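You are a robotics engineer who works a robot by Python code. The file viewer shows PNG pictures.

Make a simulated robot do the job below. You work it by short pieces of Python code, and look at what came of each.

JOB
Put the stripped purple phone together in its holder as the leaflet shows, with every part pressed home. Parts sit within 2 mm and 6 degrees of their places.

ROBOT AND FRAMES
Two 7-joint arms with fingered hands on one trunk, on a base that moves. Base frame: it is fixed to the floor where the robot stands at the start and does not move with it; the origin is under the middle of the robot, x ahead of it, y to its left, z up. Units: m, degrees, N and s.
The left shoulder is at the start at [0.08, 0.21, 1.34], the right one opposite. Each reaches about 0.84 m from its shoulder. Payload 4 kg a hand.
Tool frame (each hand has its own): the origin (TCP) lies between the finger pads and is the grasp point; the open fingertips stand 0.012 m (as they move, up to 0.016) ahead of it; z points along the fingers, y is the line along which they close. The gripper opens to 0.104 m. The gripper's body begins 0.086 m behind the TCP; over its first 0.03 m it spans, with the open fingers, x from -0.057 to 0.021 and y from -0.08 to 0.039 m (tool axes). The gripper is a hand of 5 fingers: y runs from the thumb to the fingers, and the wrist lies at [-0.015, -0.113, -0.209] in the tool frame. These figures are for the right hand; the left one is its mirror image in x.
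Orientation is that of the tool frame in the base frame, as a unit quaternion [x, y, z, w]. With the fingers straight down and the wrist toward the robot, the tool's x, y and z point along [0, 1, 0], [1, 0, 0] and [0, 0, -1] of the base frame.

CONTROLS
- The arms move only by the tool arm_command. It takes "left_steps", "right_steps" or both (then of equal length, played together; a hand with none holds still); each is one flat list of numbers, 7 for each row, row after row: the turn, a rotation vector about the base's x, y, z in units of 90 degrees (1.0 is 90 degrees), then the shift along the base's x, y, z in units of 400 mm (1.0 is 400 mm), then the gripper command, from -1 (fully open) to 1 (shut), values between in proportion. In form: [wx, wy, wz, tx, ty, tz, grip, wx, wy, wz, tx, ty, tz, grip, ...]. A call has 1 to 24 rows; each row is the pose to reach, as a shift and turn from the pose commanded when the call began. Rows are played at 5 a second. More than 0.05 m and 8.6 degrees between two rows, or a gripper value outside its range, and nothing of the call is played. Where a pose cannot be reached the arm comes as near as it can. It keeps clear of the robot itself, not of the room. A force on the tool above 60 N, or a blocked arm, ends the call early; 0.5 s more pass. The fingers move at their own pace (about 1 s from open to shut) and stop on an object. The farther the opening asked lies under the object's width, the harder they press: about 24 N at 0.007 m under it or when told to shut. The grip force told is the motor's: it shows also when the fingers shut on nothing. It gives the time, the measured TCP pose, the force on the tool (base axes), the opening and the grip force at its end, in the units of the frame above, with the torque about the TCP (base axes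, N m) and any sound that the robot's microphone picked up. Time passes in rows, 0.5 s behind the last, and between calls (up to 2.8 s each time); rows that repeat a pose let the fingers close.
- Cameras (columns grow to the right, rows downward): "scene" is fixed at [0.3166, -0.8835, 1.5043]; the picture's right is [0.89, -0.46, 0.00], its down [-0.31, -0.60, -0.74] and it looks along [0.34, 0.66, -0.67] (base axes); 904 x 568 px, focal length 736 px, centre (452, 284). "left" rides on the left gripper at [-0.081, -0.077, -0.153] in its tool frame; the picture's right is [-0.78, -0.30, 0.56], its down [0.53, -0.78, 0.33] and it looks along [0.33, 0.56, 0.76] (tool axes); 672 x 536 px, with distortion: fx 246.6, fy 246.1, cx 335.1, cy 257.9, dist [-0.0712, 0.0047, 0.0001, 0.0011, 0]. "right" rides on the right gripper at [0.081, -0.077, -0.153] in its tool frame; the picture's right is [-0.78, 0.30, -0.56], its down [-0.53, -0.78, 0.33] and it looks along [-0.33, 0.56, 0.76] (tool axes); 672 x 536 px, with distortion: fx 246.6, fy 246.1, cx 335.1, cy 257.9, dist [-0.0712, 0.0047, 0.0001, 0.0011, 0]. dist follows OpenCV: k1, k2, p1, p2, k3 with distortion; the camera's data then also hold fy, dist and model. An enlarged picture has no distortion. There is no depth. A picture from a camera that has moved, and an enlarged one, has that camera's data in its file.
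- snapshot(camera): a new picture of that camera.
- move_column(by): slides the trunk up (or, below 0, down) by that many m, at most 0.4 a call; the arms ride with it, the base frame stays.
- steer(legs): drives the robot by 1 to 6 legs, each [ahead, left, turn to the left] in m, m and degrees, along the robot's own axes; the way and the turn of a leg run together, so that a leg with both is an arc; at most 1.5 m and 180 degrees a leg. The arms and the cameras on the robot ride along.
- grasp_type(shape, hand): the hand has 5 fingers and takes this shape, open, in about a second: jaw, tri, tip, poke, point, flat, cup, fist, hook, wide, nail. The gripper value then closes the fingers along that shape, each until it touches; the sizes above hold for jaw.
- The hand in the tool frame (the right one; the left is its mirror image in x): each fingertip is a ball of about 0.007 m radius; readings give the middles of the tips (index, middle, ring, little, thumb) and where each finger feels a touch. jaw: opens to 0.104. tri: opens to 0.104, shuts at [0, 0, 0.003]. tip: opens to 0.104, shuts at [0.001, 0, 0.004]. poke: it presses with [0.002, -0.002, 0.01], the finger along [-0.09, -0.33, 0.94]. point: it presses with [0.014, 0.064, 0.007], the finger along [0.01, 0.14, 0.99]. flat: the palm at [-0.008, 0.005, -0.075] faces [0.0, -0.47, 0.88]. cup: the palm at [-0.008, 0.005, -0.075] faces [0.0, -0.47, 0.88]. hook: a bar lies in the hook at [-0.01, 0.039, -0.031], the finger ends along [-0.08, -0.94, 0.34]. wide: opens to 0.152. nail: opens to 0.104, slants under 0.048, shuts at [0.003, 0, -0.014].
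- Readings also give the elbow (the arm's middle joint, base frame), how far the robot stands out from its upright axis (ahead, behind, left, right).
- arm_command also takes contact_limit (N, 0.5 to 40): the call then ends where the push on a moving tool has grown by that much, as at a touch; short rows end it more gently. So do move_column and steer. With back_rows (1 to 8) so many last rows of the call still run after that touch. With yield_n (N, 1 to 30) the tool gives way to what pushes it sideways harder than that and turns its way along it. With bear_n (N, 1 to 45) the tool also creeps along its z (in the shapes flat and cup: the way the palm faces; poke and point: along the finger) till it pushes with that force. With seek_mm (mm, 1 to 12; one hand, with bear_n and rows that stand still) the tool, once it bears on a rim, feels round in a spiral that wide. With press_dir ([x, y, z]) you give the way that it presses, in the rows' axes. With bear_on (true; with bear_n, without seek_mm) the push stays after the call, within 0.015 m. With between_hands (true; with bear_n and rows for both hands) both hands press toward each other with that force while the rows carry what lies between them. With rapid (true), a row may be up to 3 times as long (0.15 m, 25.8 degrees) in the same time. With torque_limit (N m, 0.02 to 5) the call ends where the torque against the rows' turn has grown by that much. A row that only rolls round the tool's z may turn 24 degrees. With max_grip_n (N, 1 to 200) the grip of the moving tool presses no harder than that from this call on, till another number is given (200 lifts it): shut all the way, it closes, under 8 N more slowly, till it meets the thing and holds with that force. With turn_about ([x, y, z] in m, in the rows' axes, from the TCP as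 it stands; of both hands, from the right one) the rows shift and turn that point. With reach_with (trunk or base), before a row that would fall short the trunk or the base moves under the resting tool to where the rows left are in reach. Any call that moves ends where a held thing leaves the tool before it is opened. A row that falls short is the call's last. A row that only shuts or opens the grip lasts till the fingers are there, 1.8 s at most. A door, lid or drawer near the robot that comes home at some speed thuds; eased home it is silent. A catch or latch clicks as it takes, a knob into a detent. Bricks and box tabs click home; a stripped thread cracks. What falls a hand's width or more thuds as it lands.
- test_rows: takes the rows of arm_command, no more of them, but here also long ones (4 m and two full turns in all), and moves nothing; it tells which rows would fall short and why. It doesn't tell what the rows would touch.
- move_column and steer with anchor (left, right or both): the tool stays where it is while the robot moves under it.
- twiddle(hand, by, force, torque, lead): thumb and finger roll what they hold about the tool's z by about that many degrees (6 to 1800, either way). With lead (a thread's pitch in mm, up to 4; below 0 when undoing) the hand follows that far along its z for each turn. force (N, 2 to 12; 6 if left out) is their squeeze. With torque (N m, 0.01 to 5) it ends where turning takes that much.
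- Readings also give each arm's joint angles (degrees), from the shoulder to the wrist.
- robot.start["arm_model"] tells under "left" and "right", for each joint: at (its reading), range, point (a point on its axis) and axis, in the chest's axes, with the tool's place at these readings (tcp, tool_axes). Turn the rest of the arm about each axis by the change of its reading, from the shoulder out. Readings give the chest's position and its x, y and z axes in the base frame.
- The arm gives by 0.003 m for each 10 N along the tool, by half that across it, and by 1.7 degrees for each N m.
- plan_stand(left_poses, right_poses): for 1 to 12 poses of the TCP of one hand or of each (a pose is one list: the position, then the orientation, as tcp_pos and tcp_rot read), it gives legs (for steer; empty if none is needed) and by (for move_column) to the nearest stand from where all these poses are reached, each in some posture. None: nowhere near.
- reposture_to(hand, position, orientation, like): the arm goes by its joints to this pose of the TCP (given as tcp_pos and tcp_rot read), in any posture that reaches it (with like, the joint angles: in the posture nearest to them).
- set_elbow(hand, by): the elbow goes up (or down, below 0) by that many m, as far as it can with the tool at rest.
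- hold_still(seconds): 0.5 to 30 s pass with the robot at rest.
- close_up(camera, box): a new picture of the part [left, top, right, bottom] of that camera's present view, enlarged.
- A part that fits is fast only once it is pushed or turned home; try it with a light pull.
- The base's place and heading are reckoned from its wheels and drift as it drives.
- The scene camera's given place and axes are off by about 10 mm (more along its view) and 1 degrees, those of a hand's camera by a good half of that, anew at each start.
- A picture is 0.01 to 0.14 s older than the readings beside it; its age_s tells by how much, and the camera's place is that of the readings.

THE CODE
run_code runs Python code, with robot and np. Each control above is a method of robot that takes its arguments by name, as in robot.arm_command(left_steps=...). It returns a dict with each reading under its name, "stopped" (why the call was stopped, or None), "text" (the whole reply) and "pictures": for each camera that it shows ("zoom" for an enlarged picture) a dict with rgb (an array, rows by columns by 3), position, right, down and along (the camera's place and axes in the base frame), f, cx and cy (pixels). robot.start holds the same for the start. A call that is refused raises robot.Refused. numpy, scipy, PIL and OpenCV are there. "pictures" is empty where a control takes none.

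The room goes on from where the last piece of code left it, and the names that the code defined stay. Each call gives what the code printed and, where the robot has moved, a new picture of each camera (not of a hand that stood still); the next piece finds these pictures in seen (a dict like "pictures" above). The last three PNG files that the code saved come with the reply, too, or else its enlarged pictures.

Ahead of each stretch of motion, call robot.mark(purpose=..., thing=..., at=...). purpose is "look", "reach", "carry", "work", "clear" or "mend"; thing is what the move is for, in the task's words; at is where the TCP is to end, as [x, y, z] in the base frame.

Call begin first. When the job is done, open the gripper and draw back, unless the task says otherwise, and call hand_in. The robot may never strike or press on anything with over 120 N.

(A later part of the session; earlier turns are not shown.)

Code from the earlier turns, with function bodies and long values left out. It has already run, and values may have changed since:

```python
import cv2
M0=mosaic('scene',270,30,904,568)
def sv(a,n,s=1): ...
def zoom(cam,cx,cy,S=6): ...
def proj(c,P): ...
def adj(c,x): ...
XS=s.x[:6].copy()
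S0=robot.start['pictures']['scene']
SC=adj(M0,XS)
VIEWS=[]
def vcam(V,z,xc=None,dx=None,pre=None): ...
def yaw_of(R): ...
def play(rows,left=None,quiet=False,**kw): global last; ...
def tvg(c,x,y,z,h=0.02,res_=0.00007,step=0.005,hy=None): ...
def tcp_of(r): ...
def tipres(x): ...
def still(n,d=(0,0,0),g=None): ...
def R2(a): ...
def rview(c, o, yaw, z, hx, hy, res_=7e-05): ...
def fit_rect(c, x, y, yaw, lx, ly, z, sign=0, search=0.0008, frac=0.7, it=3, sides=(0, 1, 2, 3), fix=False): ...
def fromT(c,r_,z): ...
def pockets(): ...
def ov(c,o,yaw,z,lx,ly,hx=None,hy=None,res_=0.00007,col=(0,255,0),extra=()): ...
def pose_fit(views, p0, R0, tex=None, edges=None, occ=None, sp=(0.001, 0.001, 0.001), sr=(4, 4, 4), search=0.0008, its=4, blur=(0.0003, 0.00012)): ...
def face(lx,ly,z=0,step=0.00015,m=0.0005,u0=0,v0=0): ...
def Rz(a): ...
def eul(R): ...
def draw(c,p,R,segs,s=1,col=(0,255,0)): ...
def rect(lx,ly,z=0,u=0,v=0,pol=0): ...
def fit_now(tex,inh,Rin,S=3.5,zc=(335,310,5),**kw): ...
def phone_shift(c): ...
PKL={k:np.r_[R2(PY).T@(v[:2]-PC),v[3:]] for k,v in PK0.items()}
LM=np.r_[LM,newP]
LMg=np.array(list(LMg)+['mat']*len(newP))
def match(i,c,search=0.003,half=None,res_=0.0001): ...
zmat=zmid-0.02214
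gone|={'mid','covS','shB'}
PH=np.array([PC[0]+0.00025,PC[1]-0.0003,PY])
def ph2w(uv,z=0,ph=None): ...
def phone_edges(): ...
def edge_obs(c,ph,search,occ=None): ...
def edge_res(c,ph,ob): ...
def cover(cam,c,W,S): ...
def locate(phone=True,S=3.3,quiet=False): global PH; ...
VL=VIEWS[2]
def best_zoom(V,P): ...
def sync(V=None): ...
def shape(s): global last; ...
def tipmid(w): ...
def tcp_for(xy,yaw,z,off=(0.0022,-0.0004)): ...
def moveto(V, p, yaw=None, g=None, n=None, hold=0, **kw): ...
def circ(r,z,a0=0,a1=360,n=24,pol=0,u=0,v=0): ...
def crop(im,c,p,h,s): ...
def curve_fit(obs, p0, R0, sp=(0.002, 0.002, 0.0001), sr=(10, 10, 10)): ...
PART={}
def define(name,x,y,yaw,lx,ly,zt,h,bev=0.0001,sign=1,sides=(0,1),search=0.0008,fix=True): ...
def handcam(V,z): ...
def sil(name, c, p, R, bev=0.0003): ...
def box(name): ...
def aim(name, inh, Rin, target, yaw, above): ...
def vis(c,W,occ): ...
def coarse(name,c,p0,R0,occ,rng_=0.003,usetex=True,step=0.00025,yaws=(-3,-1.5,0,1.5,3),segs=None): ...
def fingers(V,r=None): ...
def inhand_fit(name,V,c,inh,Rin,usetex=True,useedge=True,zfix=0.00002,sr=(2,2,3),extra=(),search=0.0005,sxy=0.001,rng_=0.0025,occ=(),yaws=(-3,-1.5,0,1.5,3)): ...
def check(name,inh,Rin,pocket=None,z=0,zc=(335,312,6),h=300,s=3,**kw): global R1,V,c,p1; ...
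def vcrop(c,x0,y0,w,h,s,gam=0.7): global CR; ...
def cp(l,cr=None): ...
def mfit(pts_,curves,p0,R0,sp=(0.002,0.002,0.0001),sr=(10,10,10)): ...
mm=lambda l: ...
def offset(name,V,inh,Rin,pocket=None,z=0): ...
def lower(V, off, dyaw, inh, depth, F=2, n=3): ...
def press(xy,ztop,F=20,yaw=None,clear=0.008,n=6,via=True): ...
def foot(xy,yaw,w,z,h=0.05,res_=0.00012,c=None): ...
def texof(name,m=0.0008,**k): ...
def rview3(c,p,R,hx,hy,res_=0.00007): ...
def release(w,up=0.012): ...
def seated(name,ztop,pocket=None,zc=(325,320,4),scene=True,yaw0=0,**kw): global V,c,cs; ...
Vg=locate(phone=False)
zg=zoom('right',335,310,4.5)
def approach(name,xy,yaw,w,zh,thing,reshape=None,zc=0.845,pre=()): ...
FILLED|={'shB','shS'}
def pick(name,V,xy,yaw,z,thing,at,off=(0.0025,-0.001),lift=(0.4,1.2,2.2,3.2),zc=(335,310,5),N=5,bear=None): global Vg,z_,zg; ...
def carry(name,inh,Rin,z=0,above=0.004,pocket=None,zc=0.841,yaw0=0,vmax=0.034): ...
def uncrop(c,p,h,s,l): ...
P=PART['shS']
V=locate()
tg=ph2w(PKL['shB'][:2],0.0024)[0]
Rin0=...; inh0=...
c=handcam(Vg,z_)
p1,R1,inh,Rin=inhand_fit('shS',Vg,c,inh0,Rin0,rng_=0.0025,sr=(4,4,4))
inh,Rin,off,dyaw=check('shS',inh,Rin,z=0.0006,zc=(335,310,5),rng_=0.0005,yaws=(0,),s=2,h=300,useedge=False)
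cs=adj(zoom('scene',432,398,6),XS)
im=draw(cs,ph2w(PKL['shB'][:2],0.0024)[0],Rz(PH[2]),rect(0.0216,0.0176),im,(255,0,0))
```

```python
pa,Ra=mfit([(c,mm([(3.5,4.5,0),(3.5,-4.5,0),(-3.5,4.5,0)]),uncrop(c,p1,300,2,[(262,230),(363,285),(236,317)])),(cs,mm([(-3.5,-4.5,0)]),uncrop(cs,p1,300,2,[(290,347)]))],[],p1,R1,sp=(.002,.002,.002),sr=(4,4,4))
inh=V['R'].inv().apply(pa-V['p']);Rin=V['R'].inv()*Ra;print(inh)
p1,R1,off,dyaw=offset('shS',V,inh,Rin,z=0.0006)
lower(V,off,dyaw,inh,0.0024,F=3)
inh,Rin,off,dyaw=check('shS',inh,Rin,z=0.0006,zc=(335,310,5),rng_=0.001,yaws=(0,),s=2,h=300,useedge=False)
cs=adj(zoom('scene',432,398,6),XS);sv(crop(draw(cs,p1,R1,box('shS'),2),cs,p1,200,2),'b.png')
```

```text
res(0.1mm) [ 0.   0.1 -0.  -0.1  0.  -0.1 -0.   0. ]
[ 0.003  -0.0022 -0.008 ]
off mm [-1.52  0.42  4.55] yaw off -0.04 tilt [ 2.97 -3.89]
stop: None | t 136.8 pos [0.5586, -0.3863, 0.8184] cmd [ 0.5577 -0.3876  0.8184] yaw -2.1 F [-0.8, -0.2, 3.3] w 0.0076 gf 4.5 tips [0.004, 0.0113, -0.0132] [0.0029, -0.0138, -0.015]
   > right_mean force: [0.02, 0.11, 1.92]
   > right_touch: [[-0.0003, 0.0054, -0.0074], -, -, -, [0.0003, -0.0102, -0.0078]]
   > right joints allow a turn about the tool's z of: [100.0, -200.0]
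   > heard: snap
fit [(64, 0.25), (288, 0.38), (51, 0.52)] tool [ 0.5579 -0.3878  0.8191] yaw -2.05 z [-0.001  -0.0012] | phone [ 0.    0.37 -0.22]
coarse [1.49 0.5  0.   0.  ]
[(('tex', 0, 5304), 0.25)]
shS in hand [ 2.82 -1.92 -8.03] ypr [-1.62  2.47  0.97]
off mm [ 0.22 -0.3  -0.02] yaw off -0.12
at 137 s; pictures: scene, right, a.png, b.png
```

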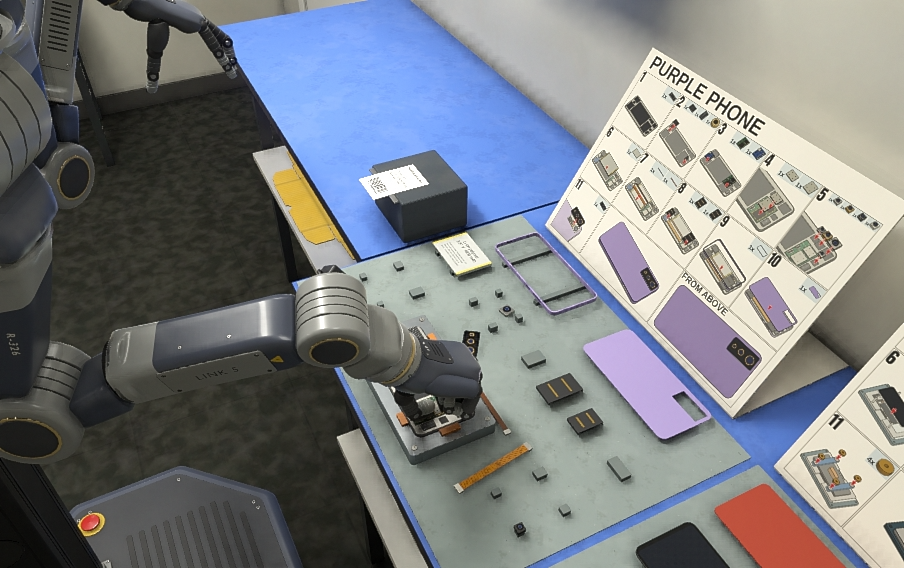

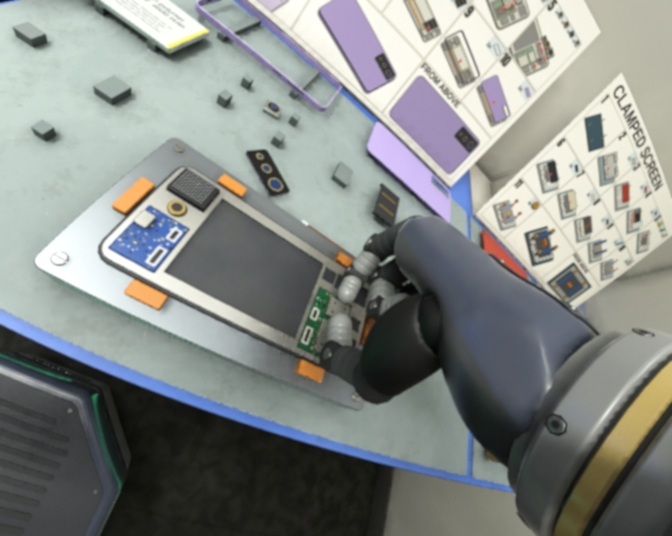

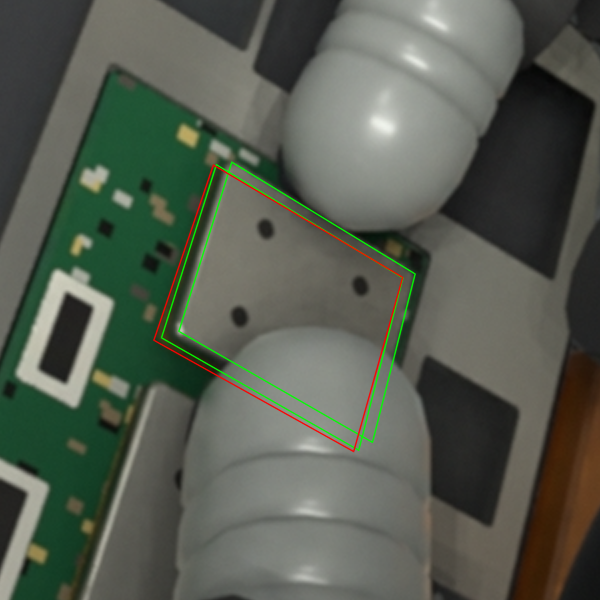

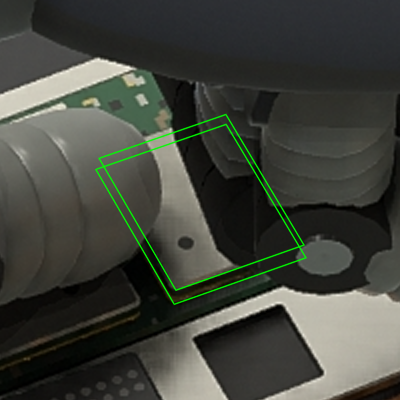

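```python
rows_=[]
for g,Vv in (('black',VIEWS[3]),('big',VL),('gold',VL),('white',VL)):
    q=LM[LMg==g][0];print(g,q,(q[2]-zmat)*1000);q=q-[0,0,0.0015]
    c2=best_zoom(Vv,q)
    if g=='black': c2=best_zoom(Vg,q)
    rows_.append(np.vstack([tvg(SC,*q,0.013,0.00007),tvg(c2,*q,0.013,0.00007)]))
sv(np.hstack(rows_),'a.png')
def raw(q,h=60,s=3):
    u=proj(SC,q)[0].astype(int);return cv2.resize(M0['rgb'][u[1]-h:u[1]+h+20,u[0]-h:u[0]+h],None,fx=s,fy=s,interpolation=cv2.INTER_CUBIC)
sv(np.hstack([raw(LM[LMg==g][0]) for g in('black','big','gold','white')]),'b.png')
```

```text
black [ 0.5641 -0.5532  0.8156] 12.928293774239318
big [ 0.7211 -0.2628  0.809 ] 6.36193268554941
gold [ 0.5193 -0.1069  0.8158] 13.139710117788471
white [ 0.518  -0.1717  0.8145] 11.86489888353892
at 137 s; pictures: a.png, b.png
```

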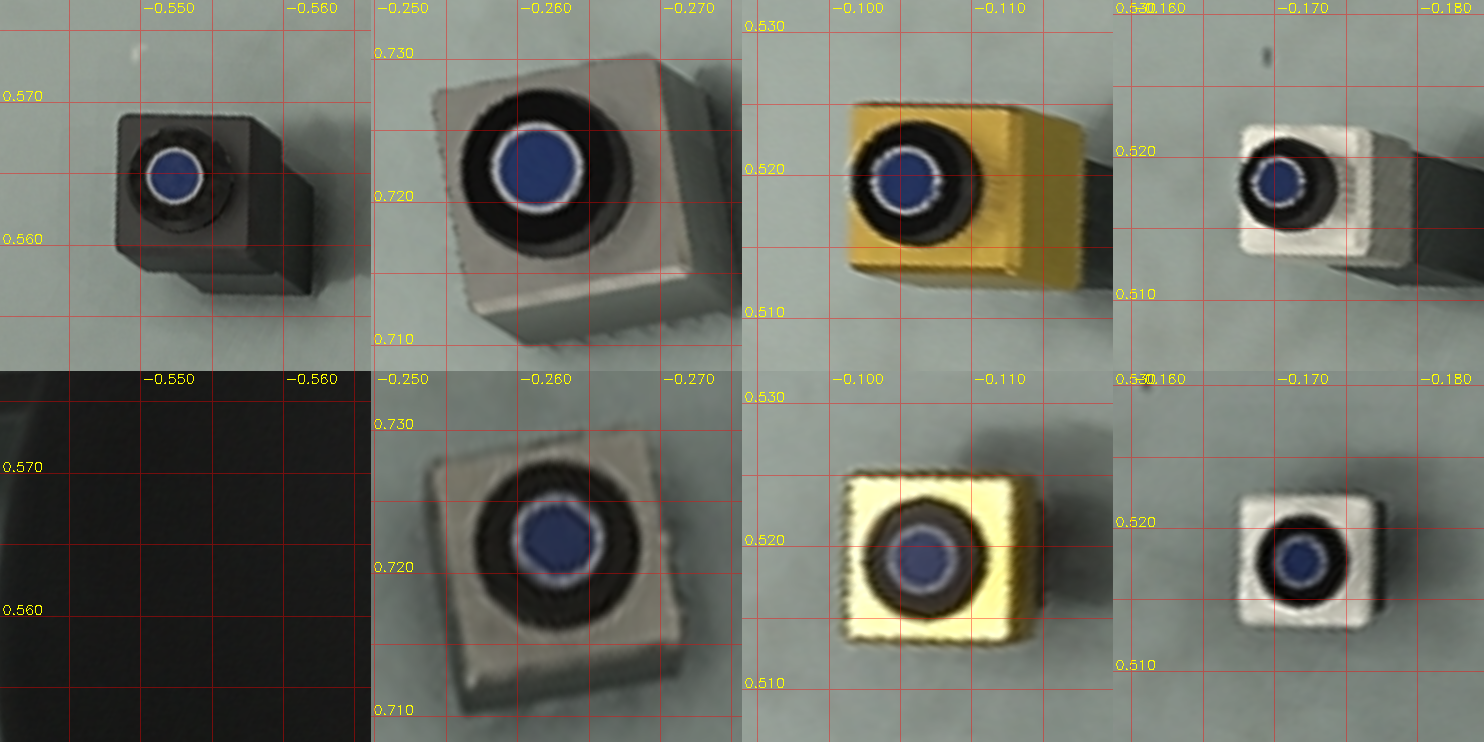

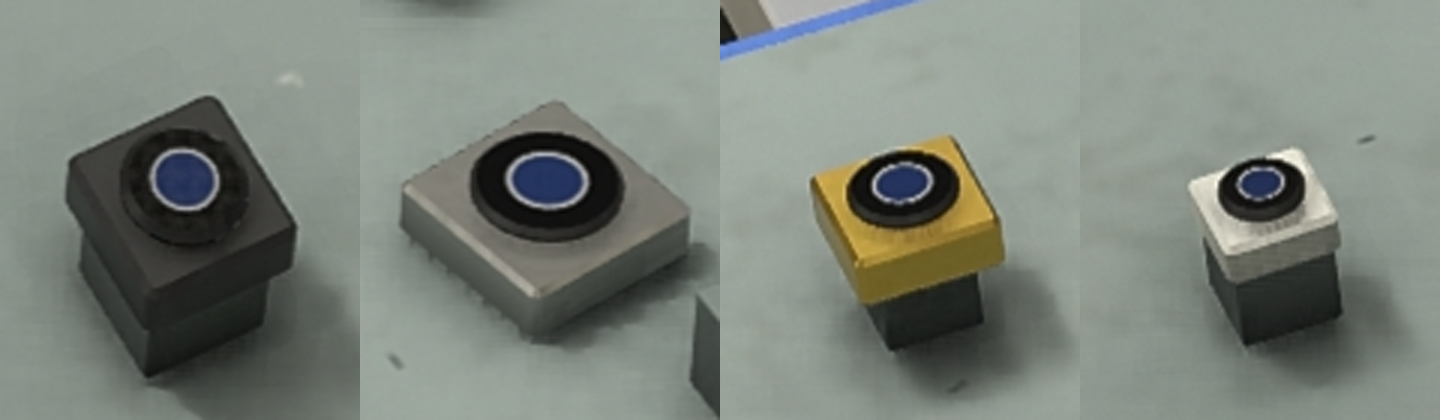

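```python
for nm,g,sz,h,yw,rl in (('camS','black',0.010,0.0043,-1.3,0.0019),('camB','big',0.016,0.0047,9.5,0.0031),('camG','gold',0.012,0.0045,-1.3,0.00235),('camW','white',0.009,0.0033,-1.3,0.0017)):
    q=LM[LMg==g][0];PART[nm]=dict(p=q-[0,0,0.0015],yaw=yw,lx=sz,ly=sz,h=h,lm=g,rl=rl)
    par,e=fit_rect(SC,q[0],q[1],yw,sz-0.0003,sz-0.0003,q[2]-0.0015,sides=(0,1),fix=True,search=0.0006);print(nm,np.round((par[:2]-q[:2])*1000,2),par[2],e)
robot.mark(purpose='clear',thing='small shield',at=[0.558,-0.388,0.83])
release(0.015,0.010);sync()
P=PART['camS']
approach('camS',P['p'],P['yaw'],0.012,P['p'][2]-0.002,'black camera module',zc=0.838,pre=[(np.r_[0.560,-0.44,0.836],None,None)])
V=locate();c=vcam(V,zoom('right',335,315,5))
sv(np.hstack([ov(cc,P['p'],P['yaw'],P['p'][2],P['lx'],P['ly'],0.015,0.015,0.00006) for cc in (c,SC)]),'a.png')
c2=vcam(V,zoom('right',125,150,5));tg=ph2w(PKL['main'][:2],0.0024)[0];sv(ov(c2,tg,PH[2],tg[2],0.0436,0.0296,res_=0.00009,extra=[(*(PKL[k][:2]-PKL['main'][:2]),*PKL[k][2:]) for k in('shB','shS')]),'b.png')
```

```text
camS [0.16 0.04] -1.285509679388511 0.006020906737617959
camB [ 0.32 -0.06] 10.507240775464695 0.04703504492685733
camG [ 0.06 -0.56] -0.9428216948121205 0.01893093252449112
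camW [-0.2  -0.26] -0.19373928398775242 0.06866594425579886
stop: None | t 140.8 pos [0.5638, -0.5563, 0.8118] cmd [ 0.5645 -0.5554  0.8121] yaw -1.5 F [0.5, 0.3, 0.2] w 0.0115 gf 0.1 tips [0.0039, 0.0133, -0.0126] [0.0025, -0.0137, -0.0147]
   > right joints allow a turn about the tool's z of: [210.0, -140.0]
fit [(72, 0.28), (221, 0.35), (201, 0.2)] tool [ 0.5641 -0.5565  0.8121] yaw -1.50 z [-0.0052  0.0034] | phone [ 0.01  0.31 -0.21]
at 141 s; pictures: scene, right, a.png, b.png
```

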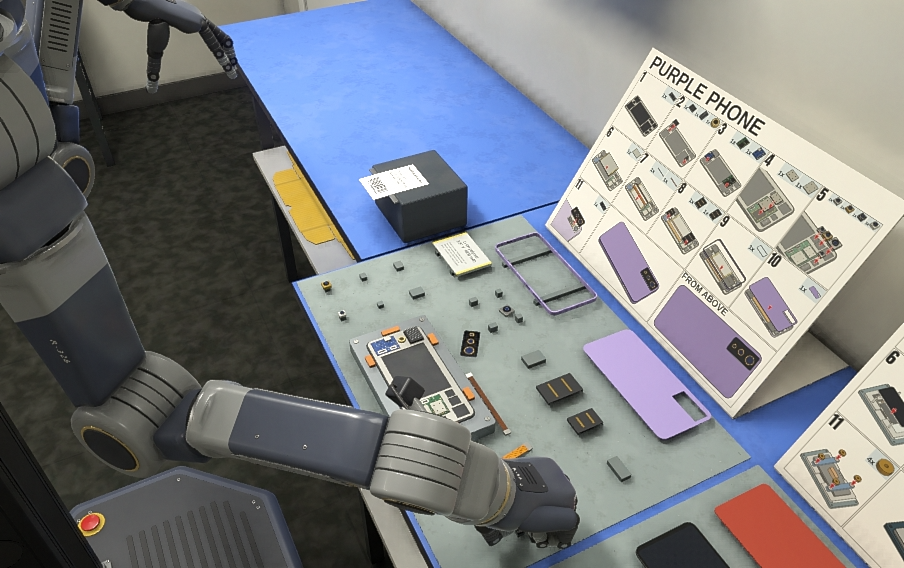

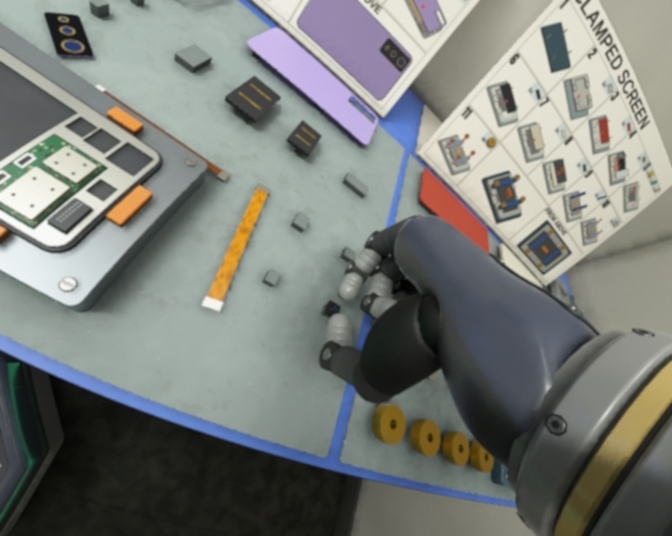

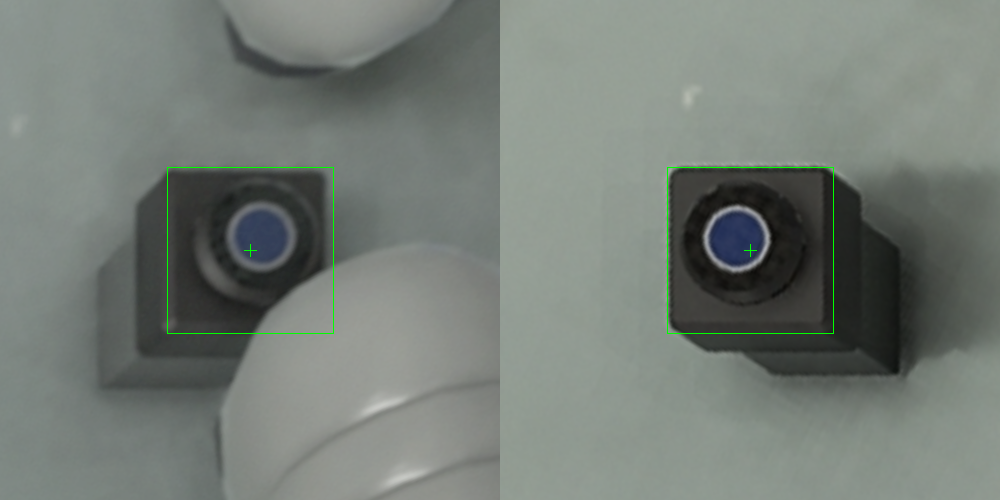

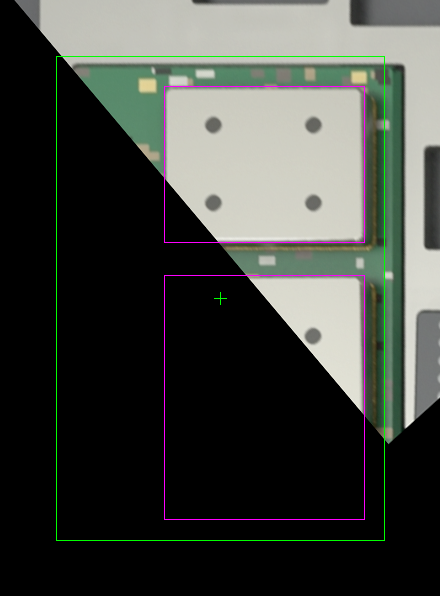

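```python
P['h']=0.0040
def pickcam(nm,V,thing):
    P=PART[nm];inh0,Rin0=pick(nm,V,P['p'],P['yaw'],P['p'][2]-0.0012-0.0076,thing,tcp_for(ph2w(PKL[nm][:2])[0],0,0.82),off=(0.003,-0.0015),zc=(335,312,6));gone.add(P['lm']);print(inh0)
    return inh0,Rin0
gone.add('black');inh0,Rin0=pickcam('camS',V,'black camera module')
cl=handcam(Vg,z_);a=vcrop(handcam(Vg,zg),265,185,150,130,4);b=vcrop(cl,265,185,150,130,6);sv(a,'a.png');sv(b,'b.png')
```

```text
stop: None | t 141.7 pos [0.5671, -0.5558, 0.8039] cmd [ 0.5656 -0.5562  0.8053] yaw -1.0 F [-0.2, -0.3, 0.3] w 0.0115 gf 0.0 tips [0.0039, 0.0133, -0.0126] [0.0025, -0.0137, -0.0147]
   > right joints allow a turn about the tool's z of: [210.0, -140.0]
stop: None | t 142.8 pos [0.5669, -0.5556, 0.8039] cmd [ 0.5656 -0.5562  0.8053] yaw -1.0 F [-0.1, -0.2, 0.0] w 0.0056 gf 5.3 tips [0.0038, 0.0088, -0.0139] [0.0032, -0.0123, -0.016]
   > right_mean force: [-0.22, 0.17, 0.47]
   > right_touch: [[-0.0002, 0.0025, -0.0091], -, -, -, [0.0033, -0.007, -0.0083]]
   > right joints allow a turn about the tool's z of: [210.0, -140.0]
fit [(70, 0.29)] tool [ 0.5668 -0.5569  0.8052] yaw -1.01 z [-0.0063  0.0029] | phone [ 0.01  0.31 -0.21]
stop: None | t 144.1 pos [0.5671, -0.5566, 0.8306] cmd [ 0.5668 -0.5569  0.8308] yaw -1.0 F [1.3, 0.3, -0.3] w 0.005 gf 5.5 tips [0.0038, 0.0088, -0.0139] [0.0025, -0.0129, -0.0151]
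   > right_touch: [[0.0008, 0.0028, -0.0086], -, -, -, [0.0015, -0.0068, -0.0069]]
   > right joints allow a turn about the tool's z of: [210.0, -150.0]
[ 0.0037 -0.0028 -0.0089]
at 144 s; pictures: scene, right, a.png, b.png
```

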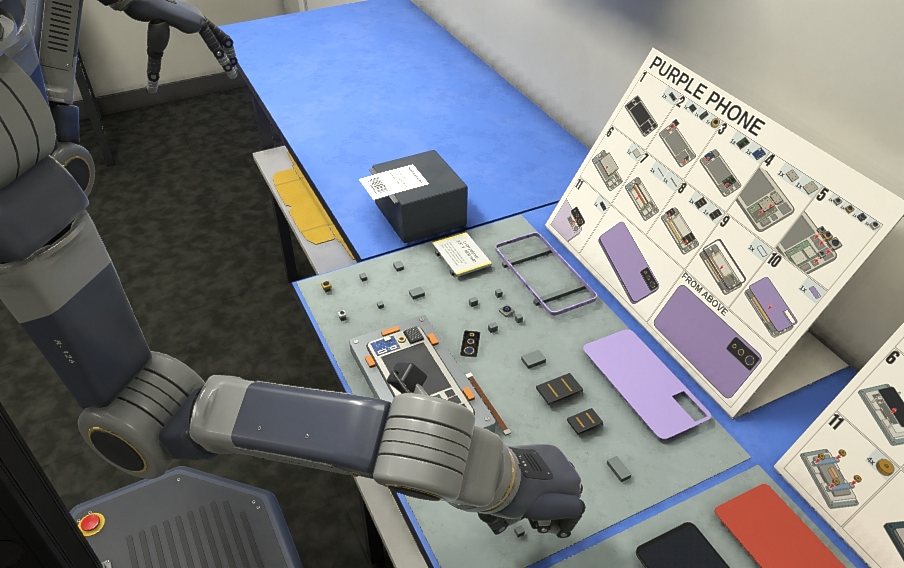

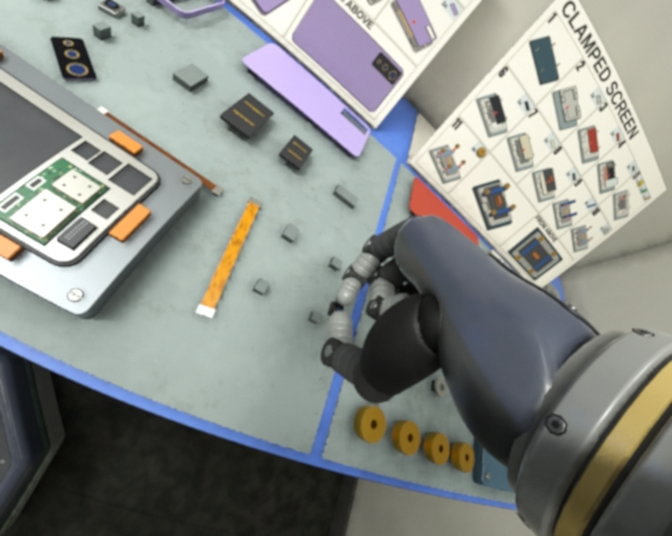

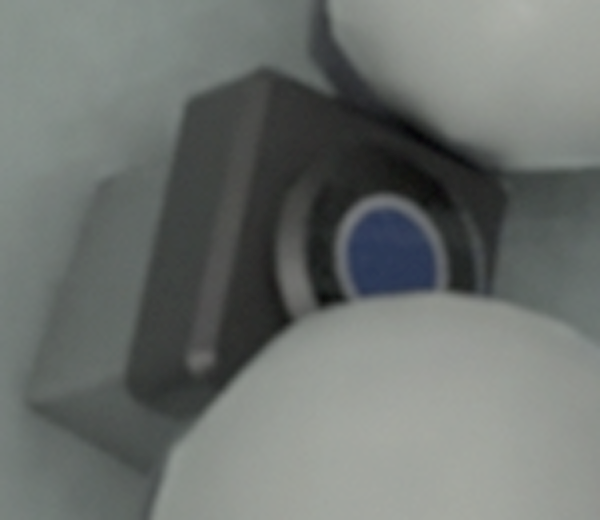

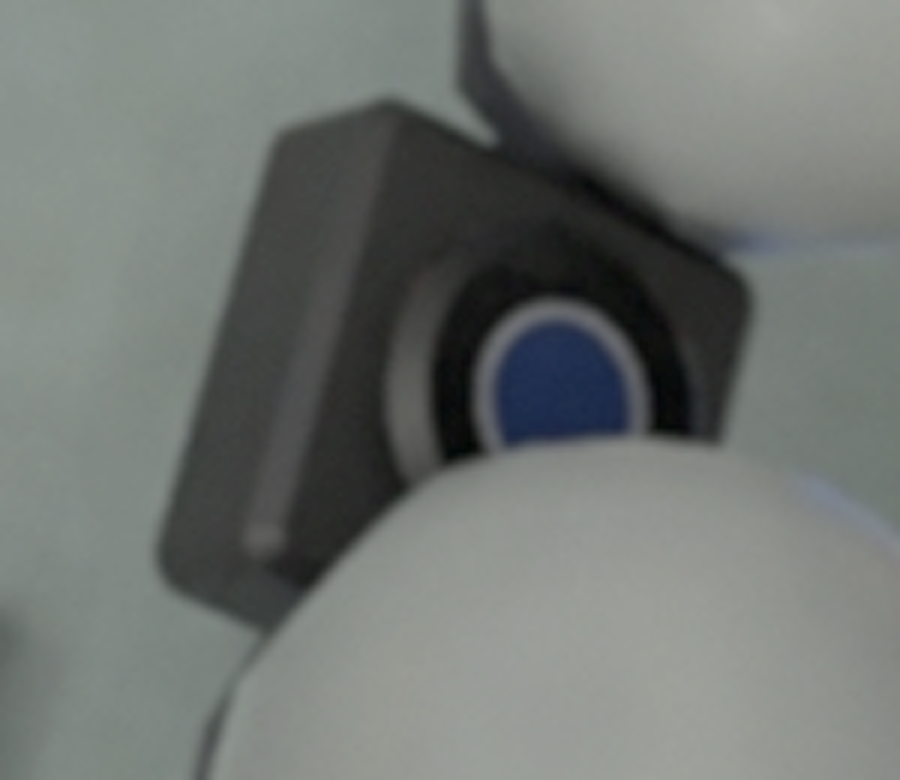

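```python
def camfit(nm,cl,V,inh0,Rin0,botv,botu,topu,topv,ring,corner=None,sr=(6,6,6),zs=0.00005,extra=([],[])):
    P=PART[nm];s=P['lx'];bot=rect(s,s,-P['h']+0.0004);top=rect(s-0.0005,s-0.0005,-0.0001)
    cu=[(cl,sg,cp(l)) for sg,l in (([bot[0]],botv),([bot[1]],botu),([top[3]],topu),([top[2]],topv),(circ(P['rl'],0.0015,n=48),ring)) if len(l)]
    pt=[(cl,[(-s/2+0.0003,s/2-0.0003,-0.0002)],cp([corner]))] if corner else []
    p,R=mfit(pt+extra[0],cu+extra[1],V['p']+V['R'].apply(inh0),V['R']*Rin0,sp=(0.002,0.002,zs),sr=sr)
    inh=V['R'].inv().apply(p-V['p']);print('in hand',np.round(inh*1000,2),eul(R));return inh,V['R'].inv()*R
inh,Rin=camfit('camS',cl,Vg,inh0,Rin0,[(275,145),(215,350),(158,540)],[(180,592),(255,628)],[(420,110),(480,143),(725,258)],[(750,310),(724,430)],[(485,390),(500,335),(550,308),(600,325),(635,380),(641,420),(497,440)],(263,540))
def camcheck(nm,inh,Rin):
    global V,c,cs,p1,R1,off,dyaw
    V=locate();c=vcam(V,zoom('right',335,312,6));p1,R1,off,dyaw=offset(nm,V,inh,Rin);P=PART[nm];tg=ph2w(PKL[nm][:2])[0]
    cs=adj(zoom('scene',*proj(adj(S0,XS),tg)[0],6),XS);out=[]
    for cc,s in((c,4),(cs,5)):
        cc=dict(cc);cc['rgb']=(255*(cc['rgb']/255.)**0.7).astype(np.uint8)
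        im=draw(cc,p1,R1,box(nm)+circ(P['rl'],0.0015),s);im=draw(cc,tg,Rz(PH[2]),rect(*PKL[nm][2:]),im,(255,0,0));out.append(crop(im,cc,p1,330,s))
    sv(np.hstack(out),'a.png')
carry('camS',inh,Rin,0,0.0028,zc=0.843)
camcheck('camS',inh,Rin)
```

```text
res(0.1mm) [-0.1  0.8 -0.2 -0.   0.5  0.7  0.5  0.2 -0.   2.4 -0.5  0.4 -0.3  0.1 -0.6 -0.5 -0.4 -0.  -0.8]
in hand [ 4.43 -2.63 -8.86] [ 3.09 -1.5   1.83]
[ 0.5802 -0.3755  0.8227] -5.60178885650508
stop: None | t 146.0 pos [0.5806, -0.3751, 0.823] cmd [ 0.5802 -0.3755  0.8227] yaw -5.3 F [-0.2, 0.7, 0.3] w 0.005 gf 5.1 tips [0.0038, 0.0088, -0.0139] [0.0025, -0.0129, -0.0151]
   > right_touch: [[0.0008, 0.003, -0.0087], -, -, -, [0.0021, -0.0063, -0.0075]]
   > right joints allow a turn about the tool's z of: [100.0, -200.0]
fit [(60, 0.32), (289, 0.36), (133, 0.25)] tool [ 0.5803 -0.3751  0.8231] yaw -5.19 z [-0.0053  0.004 ] | phone [ 0.01  0.3  -0.21]
off mm [0.07 0.4  3.23] yaw off 0.40 tilt [-1.67  1.76]
at 146 s; pictures: scene, right, a.png
```

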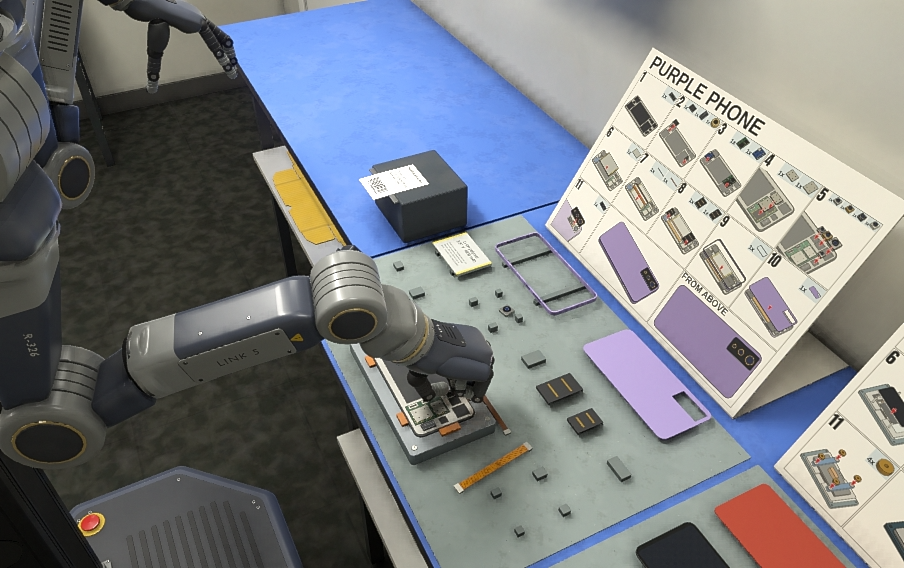

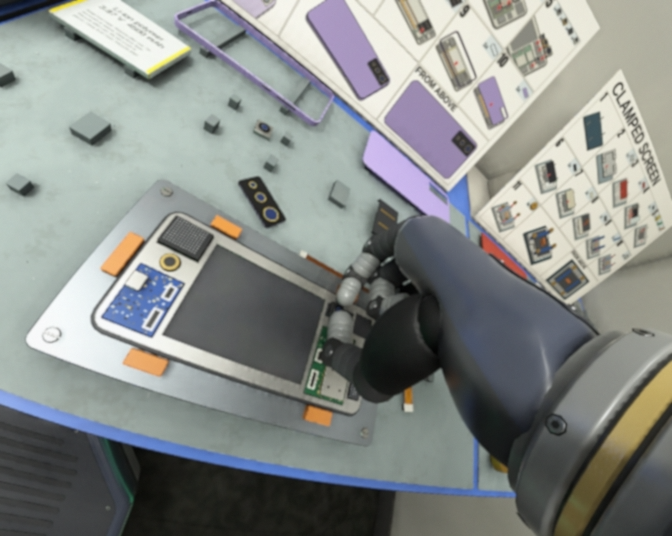

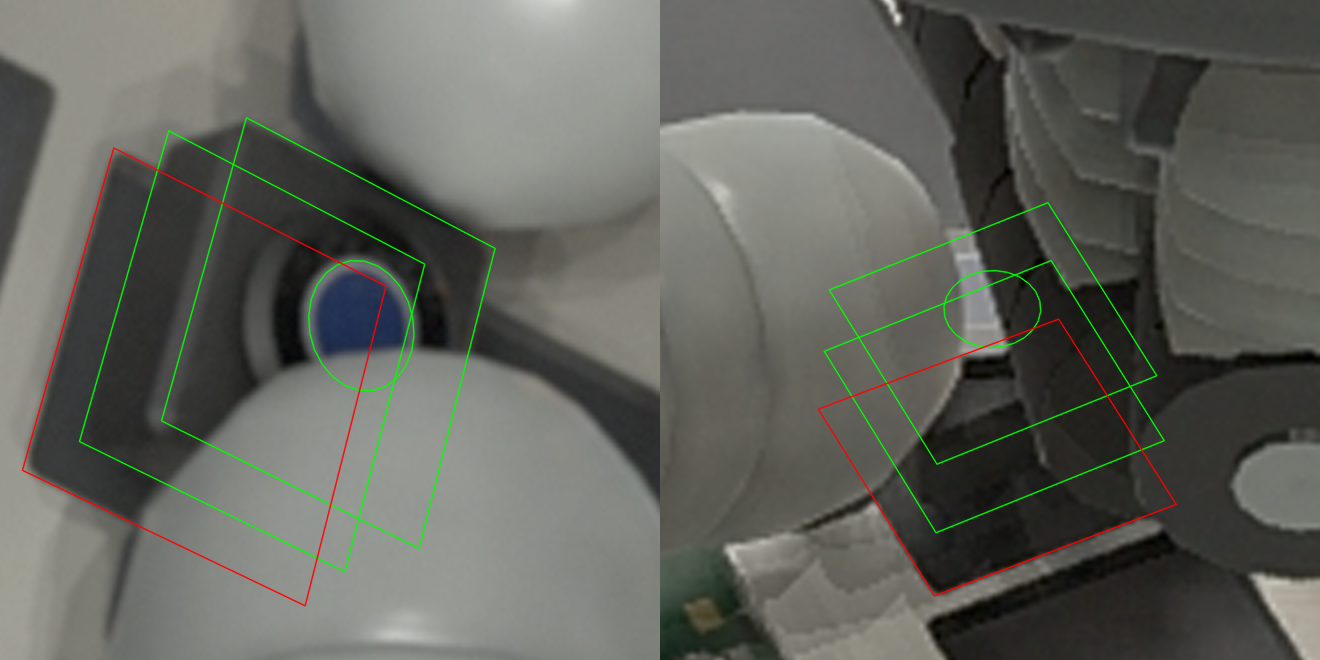

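```python
lower(V,off+[0,0.0001,0],0,inh,0.003,F=3,n=4)
camcheck('camS',inh,Rin)
```

```text
stop: None | t 147.1 pos [0.5809, -0.3744, 0.8174] cmd [ 0.5802 -0.3756  0.8174] yaw -5.3 F [2.7, -0.7, 3.6] w 0.0054 gf 4.6 tips [0.0042, 0.0091, -0.014] [0.0025, -0.0129, -0.0151]
   > right_mean force: [1.26, 0.38, 2.29]
   > right_touch: [[0.0009, 0.0032, -0.0082], -, -, -, [0.0009, -0.0075, -0.008]]
   > right joints allow a turn about the tool's z of: [100.0, -200.0]
   > heard: snap
fit [(52, 0.36), (302, 0.32), (119, 0.34)] tool [ 0.58   -0.3759  0.8177] yaw -5.20 z [-0.004   0.0048] | phone [-0.19  0.34 -0.23]
off mm [ 0.02 -0.42 -2.19] yaw off 0.41 tilt [-1.74  1.8 ]
at 147 s; pictures: scene, right, a.png
```

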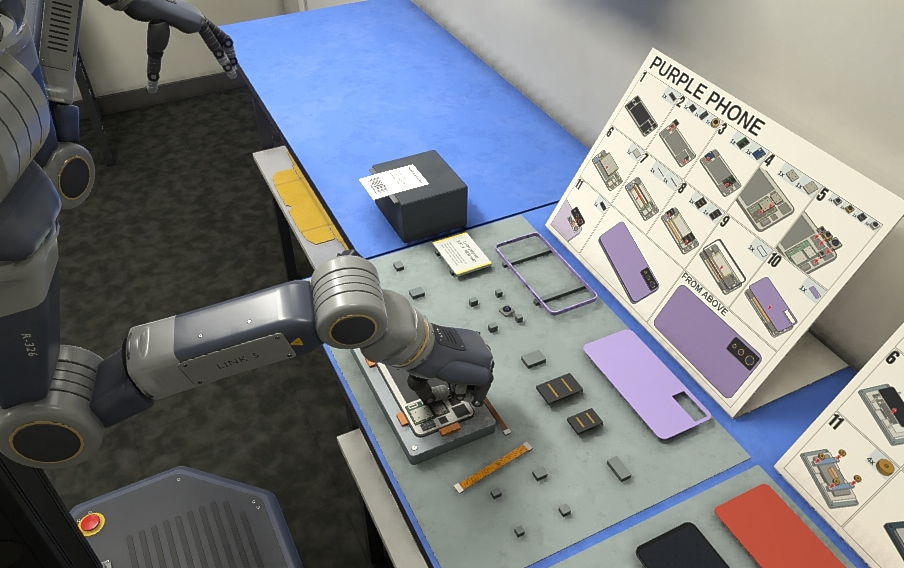

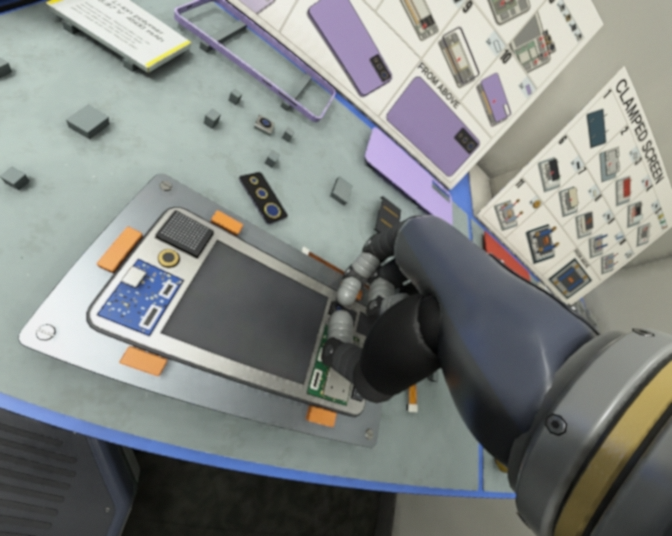

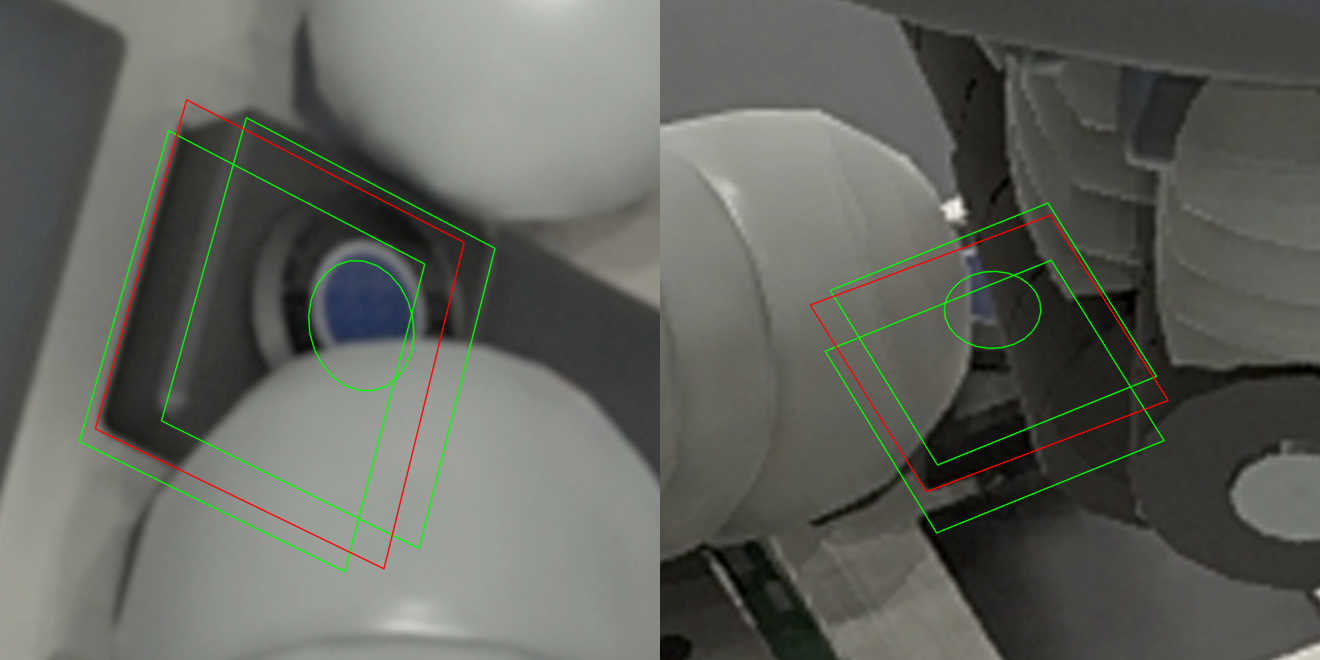

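```python
FILLED.add('camS')
robot.mark(purpose='clear',thing='black camera module',at=[0.58,-0.376,0.83])
release(0.012,0.011);sync()
P=PART['camG'];P['p'][1]-=0.0001
approach('camG',P['p'],P['yaw'],0.014,P['p'][2]-0.003,'gold camera module',zc=0.84,pre=[(np.r_[0.572,-0.34,0.838],None,None)])
V=locate();c=vcam(V,zoom('right',335,315,5))
cs=adj(zoom('scene',440,395,6),XS);tg=ph2w(PKL['camS'][:2],0.0025)[0]
sv(np.hstack([ov(cc,P['p'],P['yaw'],P['p'][2],P['lx'],P['ly'],0.015,0.015,0.00007) for cc in (c,SC)]+[ov(cs,tg,PH[2],tg[2],0.01,0.01,0.015,0.015,0.00007)]),'a.png')
```

```text
stop: None | t 152.1 pos [0.5216, -0.1102, 0.8103] cmd [ 0.5196 -0.1093  0.8113] yaw -1.3 F [-0.2, -0.1, -0.5] w 0.0138 gf 0.1 tips [0.003, 0.0143, -0.0125] [0.0031, -0.0155, -0.015]
   > right joints allow a turn about the tool's z of: [60.0, -240.0]
fit [(28, 0.13), (252, 0.27)] tool [ 0.5211 -0.1112  0.8111] yaw -1.44 z [-0.0008 -0.0043] | phone [-0.16  0.31 -0.21]
at 152 s; pictures: scene, right, a.png
```

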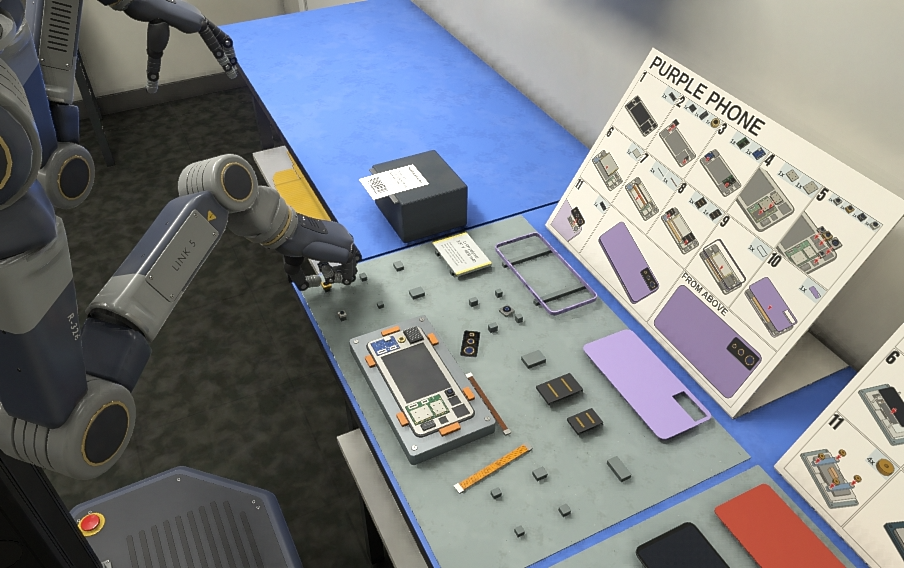

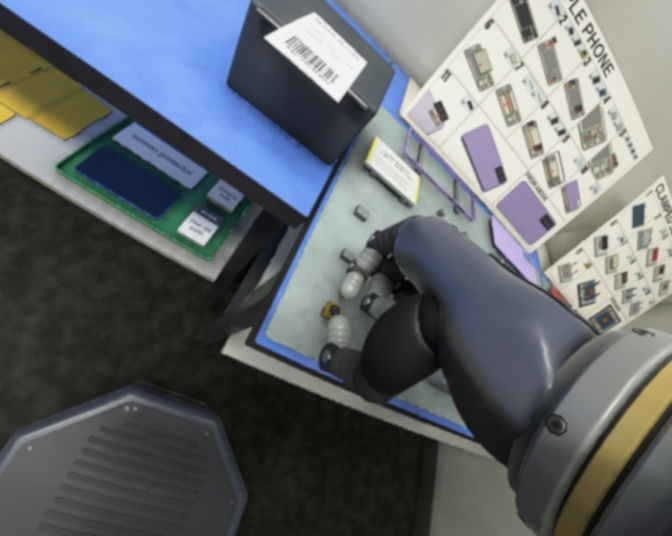

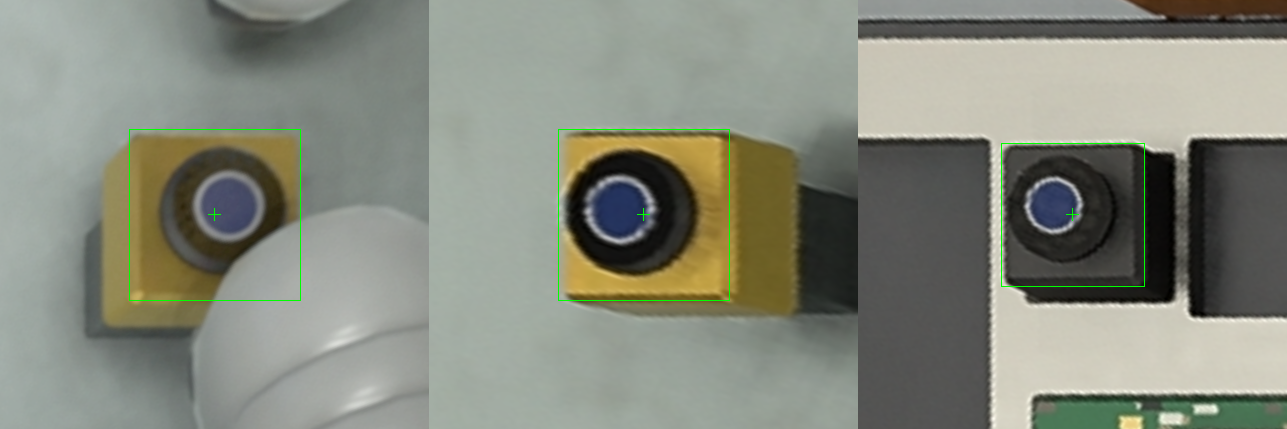

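```python
P['p']+=[-0.0001,-0.0001,-0.0003];P['h']=0.0041
def pick(name,V,xy,yaw,z,thing,at,off=(0.0025,-0.001),lift=(0.4,1.2,2.2,3.2),zc=(335,310,5),N=5,bear=None):
    global Vg,zg,z_
    moveto(V,tcp_for(xy,yaw,z,off),yaw=yaw if abs(yaw-yaw_of(V['R']))>0.7 else None,n=3,hold=1)
    play(still(1,g=1),max_grip_n=N,**({'bear_n':bear} if bear else {}))
    gone.add(name);Vg=locate(phone=False);zg=zoom('right',*zc);sync(Vg)
    robot.mark(purpose='carry',thing=thing,at=list(at))
    play([[0,0,0,0,0,0.008*k,1] for k in lift]);z_=zoom('right',*zc)
    P=PART[name];return Vg['R'].inv().apply(P['p']-Vg['p']),Vg['R'].inv()*Rz(P['yaw'])
gone.add('gold');inh0,Rin0=pickcam('camG',V,'gold camera module')
cl=handcam(Vg,z_);b=vcrop(cl,265,175,160,140,6);sv(b,'b.png')
```

```text
stop: None | t 152.9 pos [0.5201, -0.1074, 0.8082] cmd [ 0.5206 -0.1102  0.8052] yaw -1.3 F [0.0, -0.8, -0.3] w 0.0138 gf 0.0 tips [0.003, 0.0143, -0.0125] [0.0031, -0.0155, -0.015]
   > right joints allow a turn about the tool's z of: [60.0, -240.0]
stop: None | t 154.0 pos [0.52, -0.1075, 0.8083] cmd [ 0.5206 -0.1102  0.8052] yaw -1.3 F [0.1, -0.2, 0.7] w 0.0075 gf 5.4 tips [0.0046, 0.0098, -0.0135] [0.0027, -0.0128, -0.0162]
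   > right_mean force: [-0.04, 0.23, 0.04]
   > right_touch: [[-0.0011, 0.0051, -0.0083], -, -, -, [-0.0015, -0.0067, -0.0077]]
   > right joints allow a turn about the tool's z of: [60.0, -240.0]
fit [(22, 0.19)] tool [ 0.5207 -0.1093  0.8064] yaw -1.41 z [-0.0013 -0.0035] | phone [-0.16  0.31 -0.21]
stop: None | t 155.2 pos [0.5209, -0.1077, 0.8335] cmd [ 0.5207 -0.1093  0.832 ] yaw -1.3 F [0.0, -0.9, -0.2] w 0.0064 gf 4.9 tips [0.0042, 0.01, -0.014] [0.0016, -0.0128, -0.0149]
   > right_touch: [[-0.0009, 0.0042, -0.0079], -, -, -, [-0.0007, -0.0074, -0.007]]
   > right joints allow a turn about the tool's z of: [50.0, -250.0]
[ 0.0021 -0.0016 -0.0076]
at 155 s; pictures: scene, right, b.png
```

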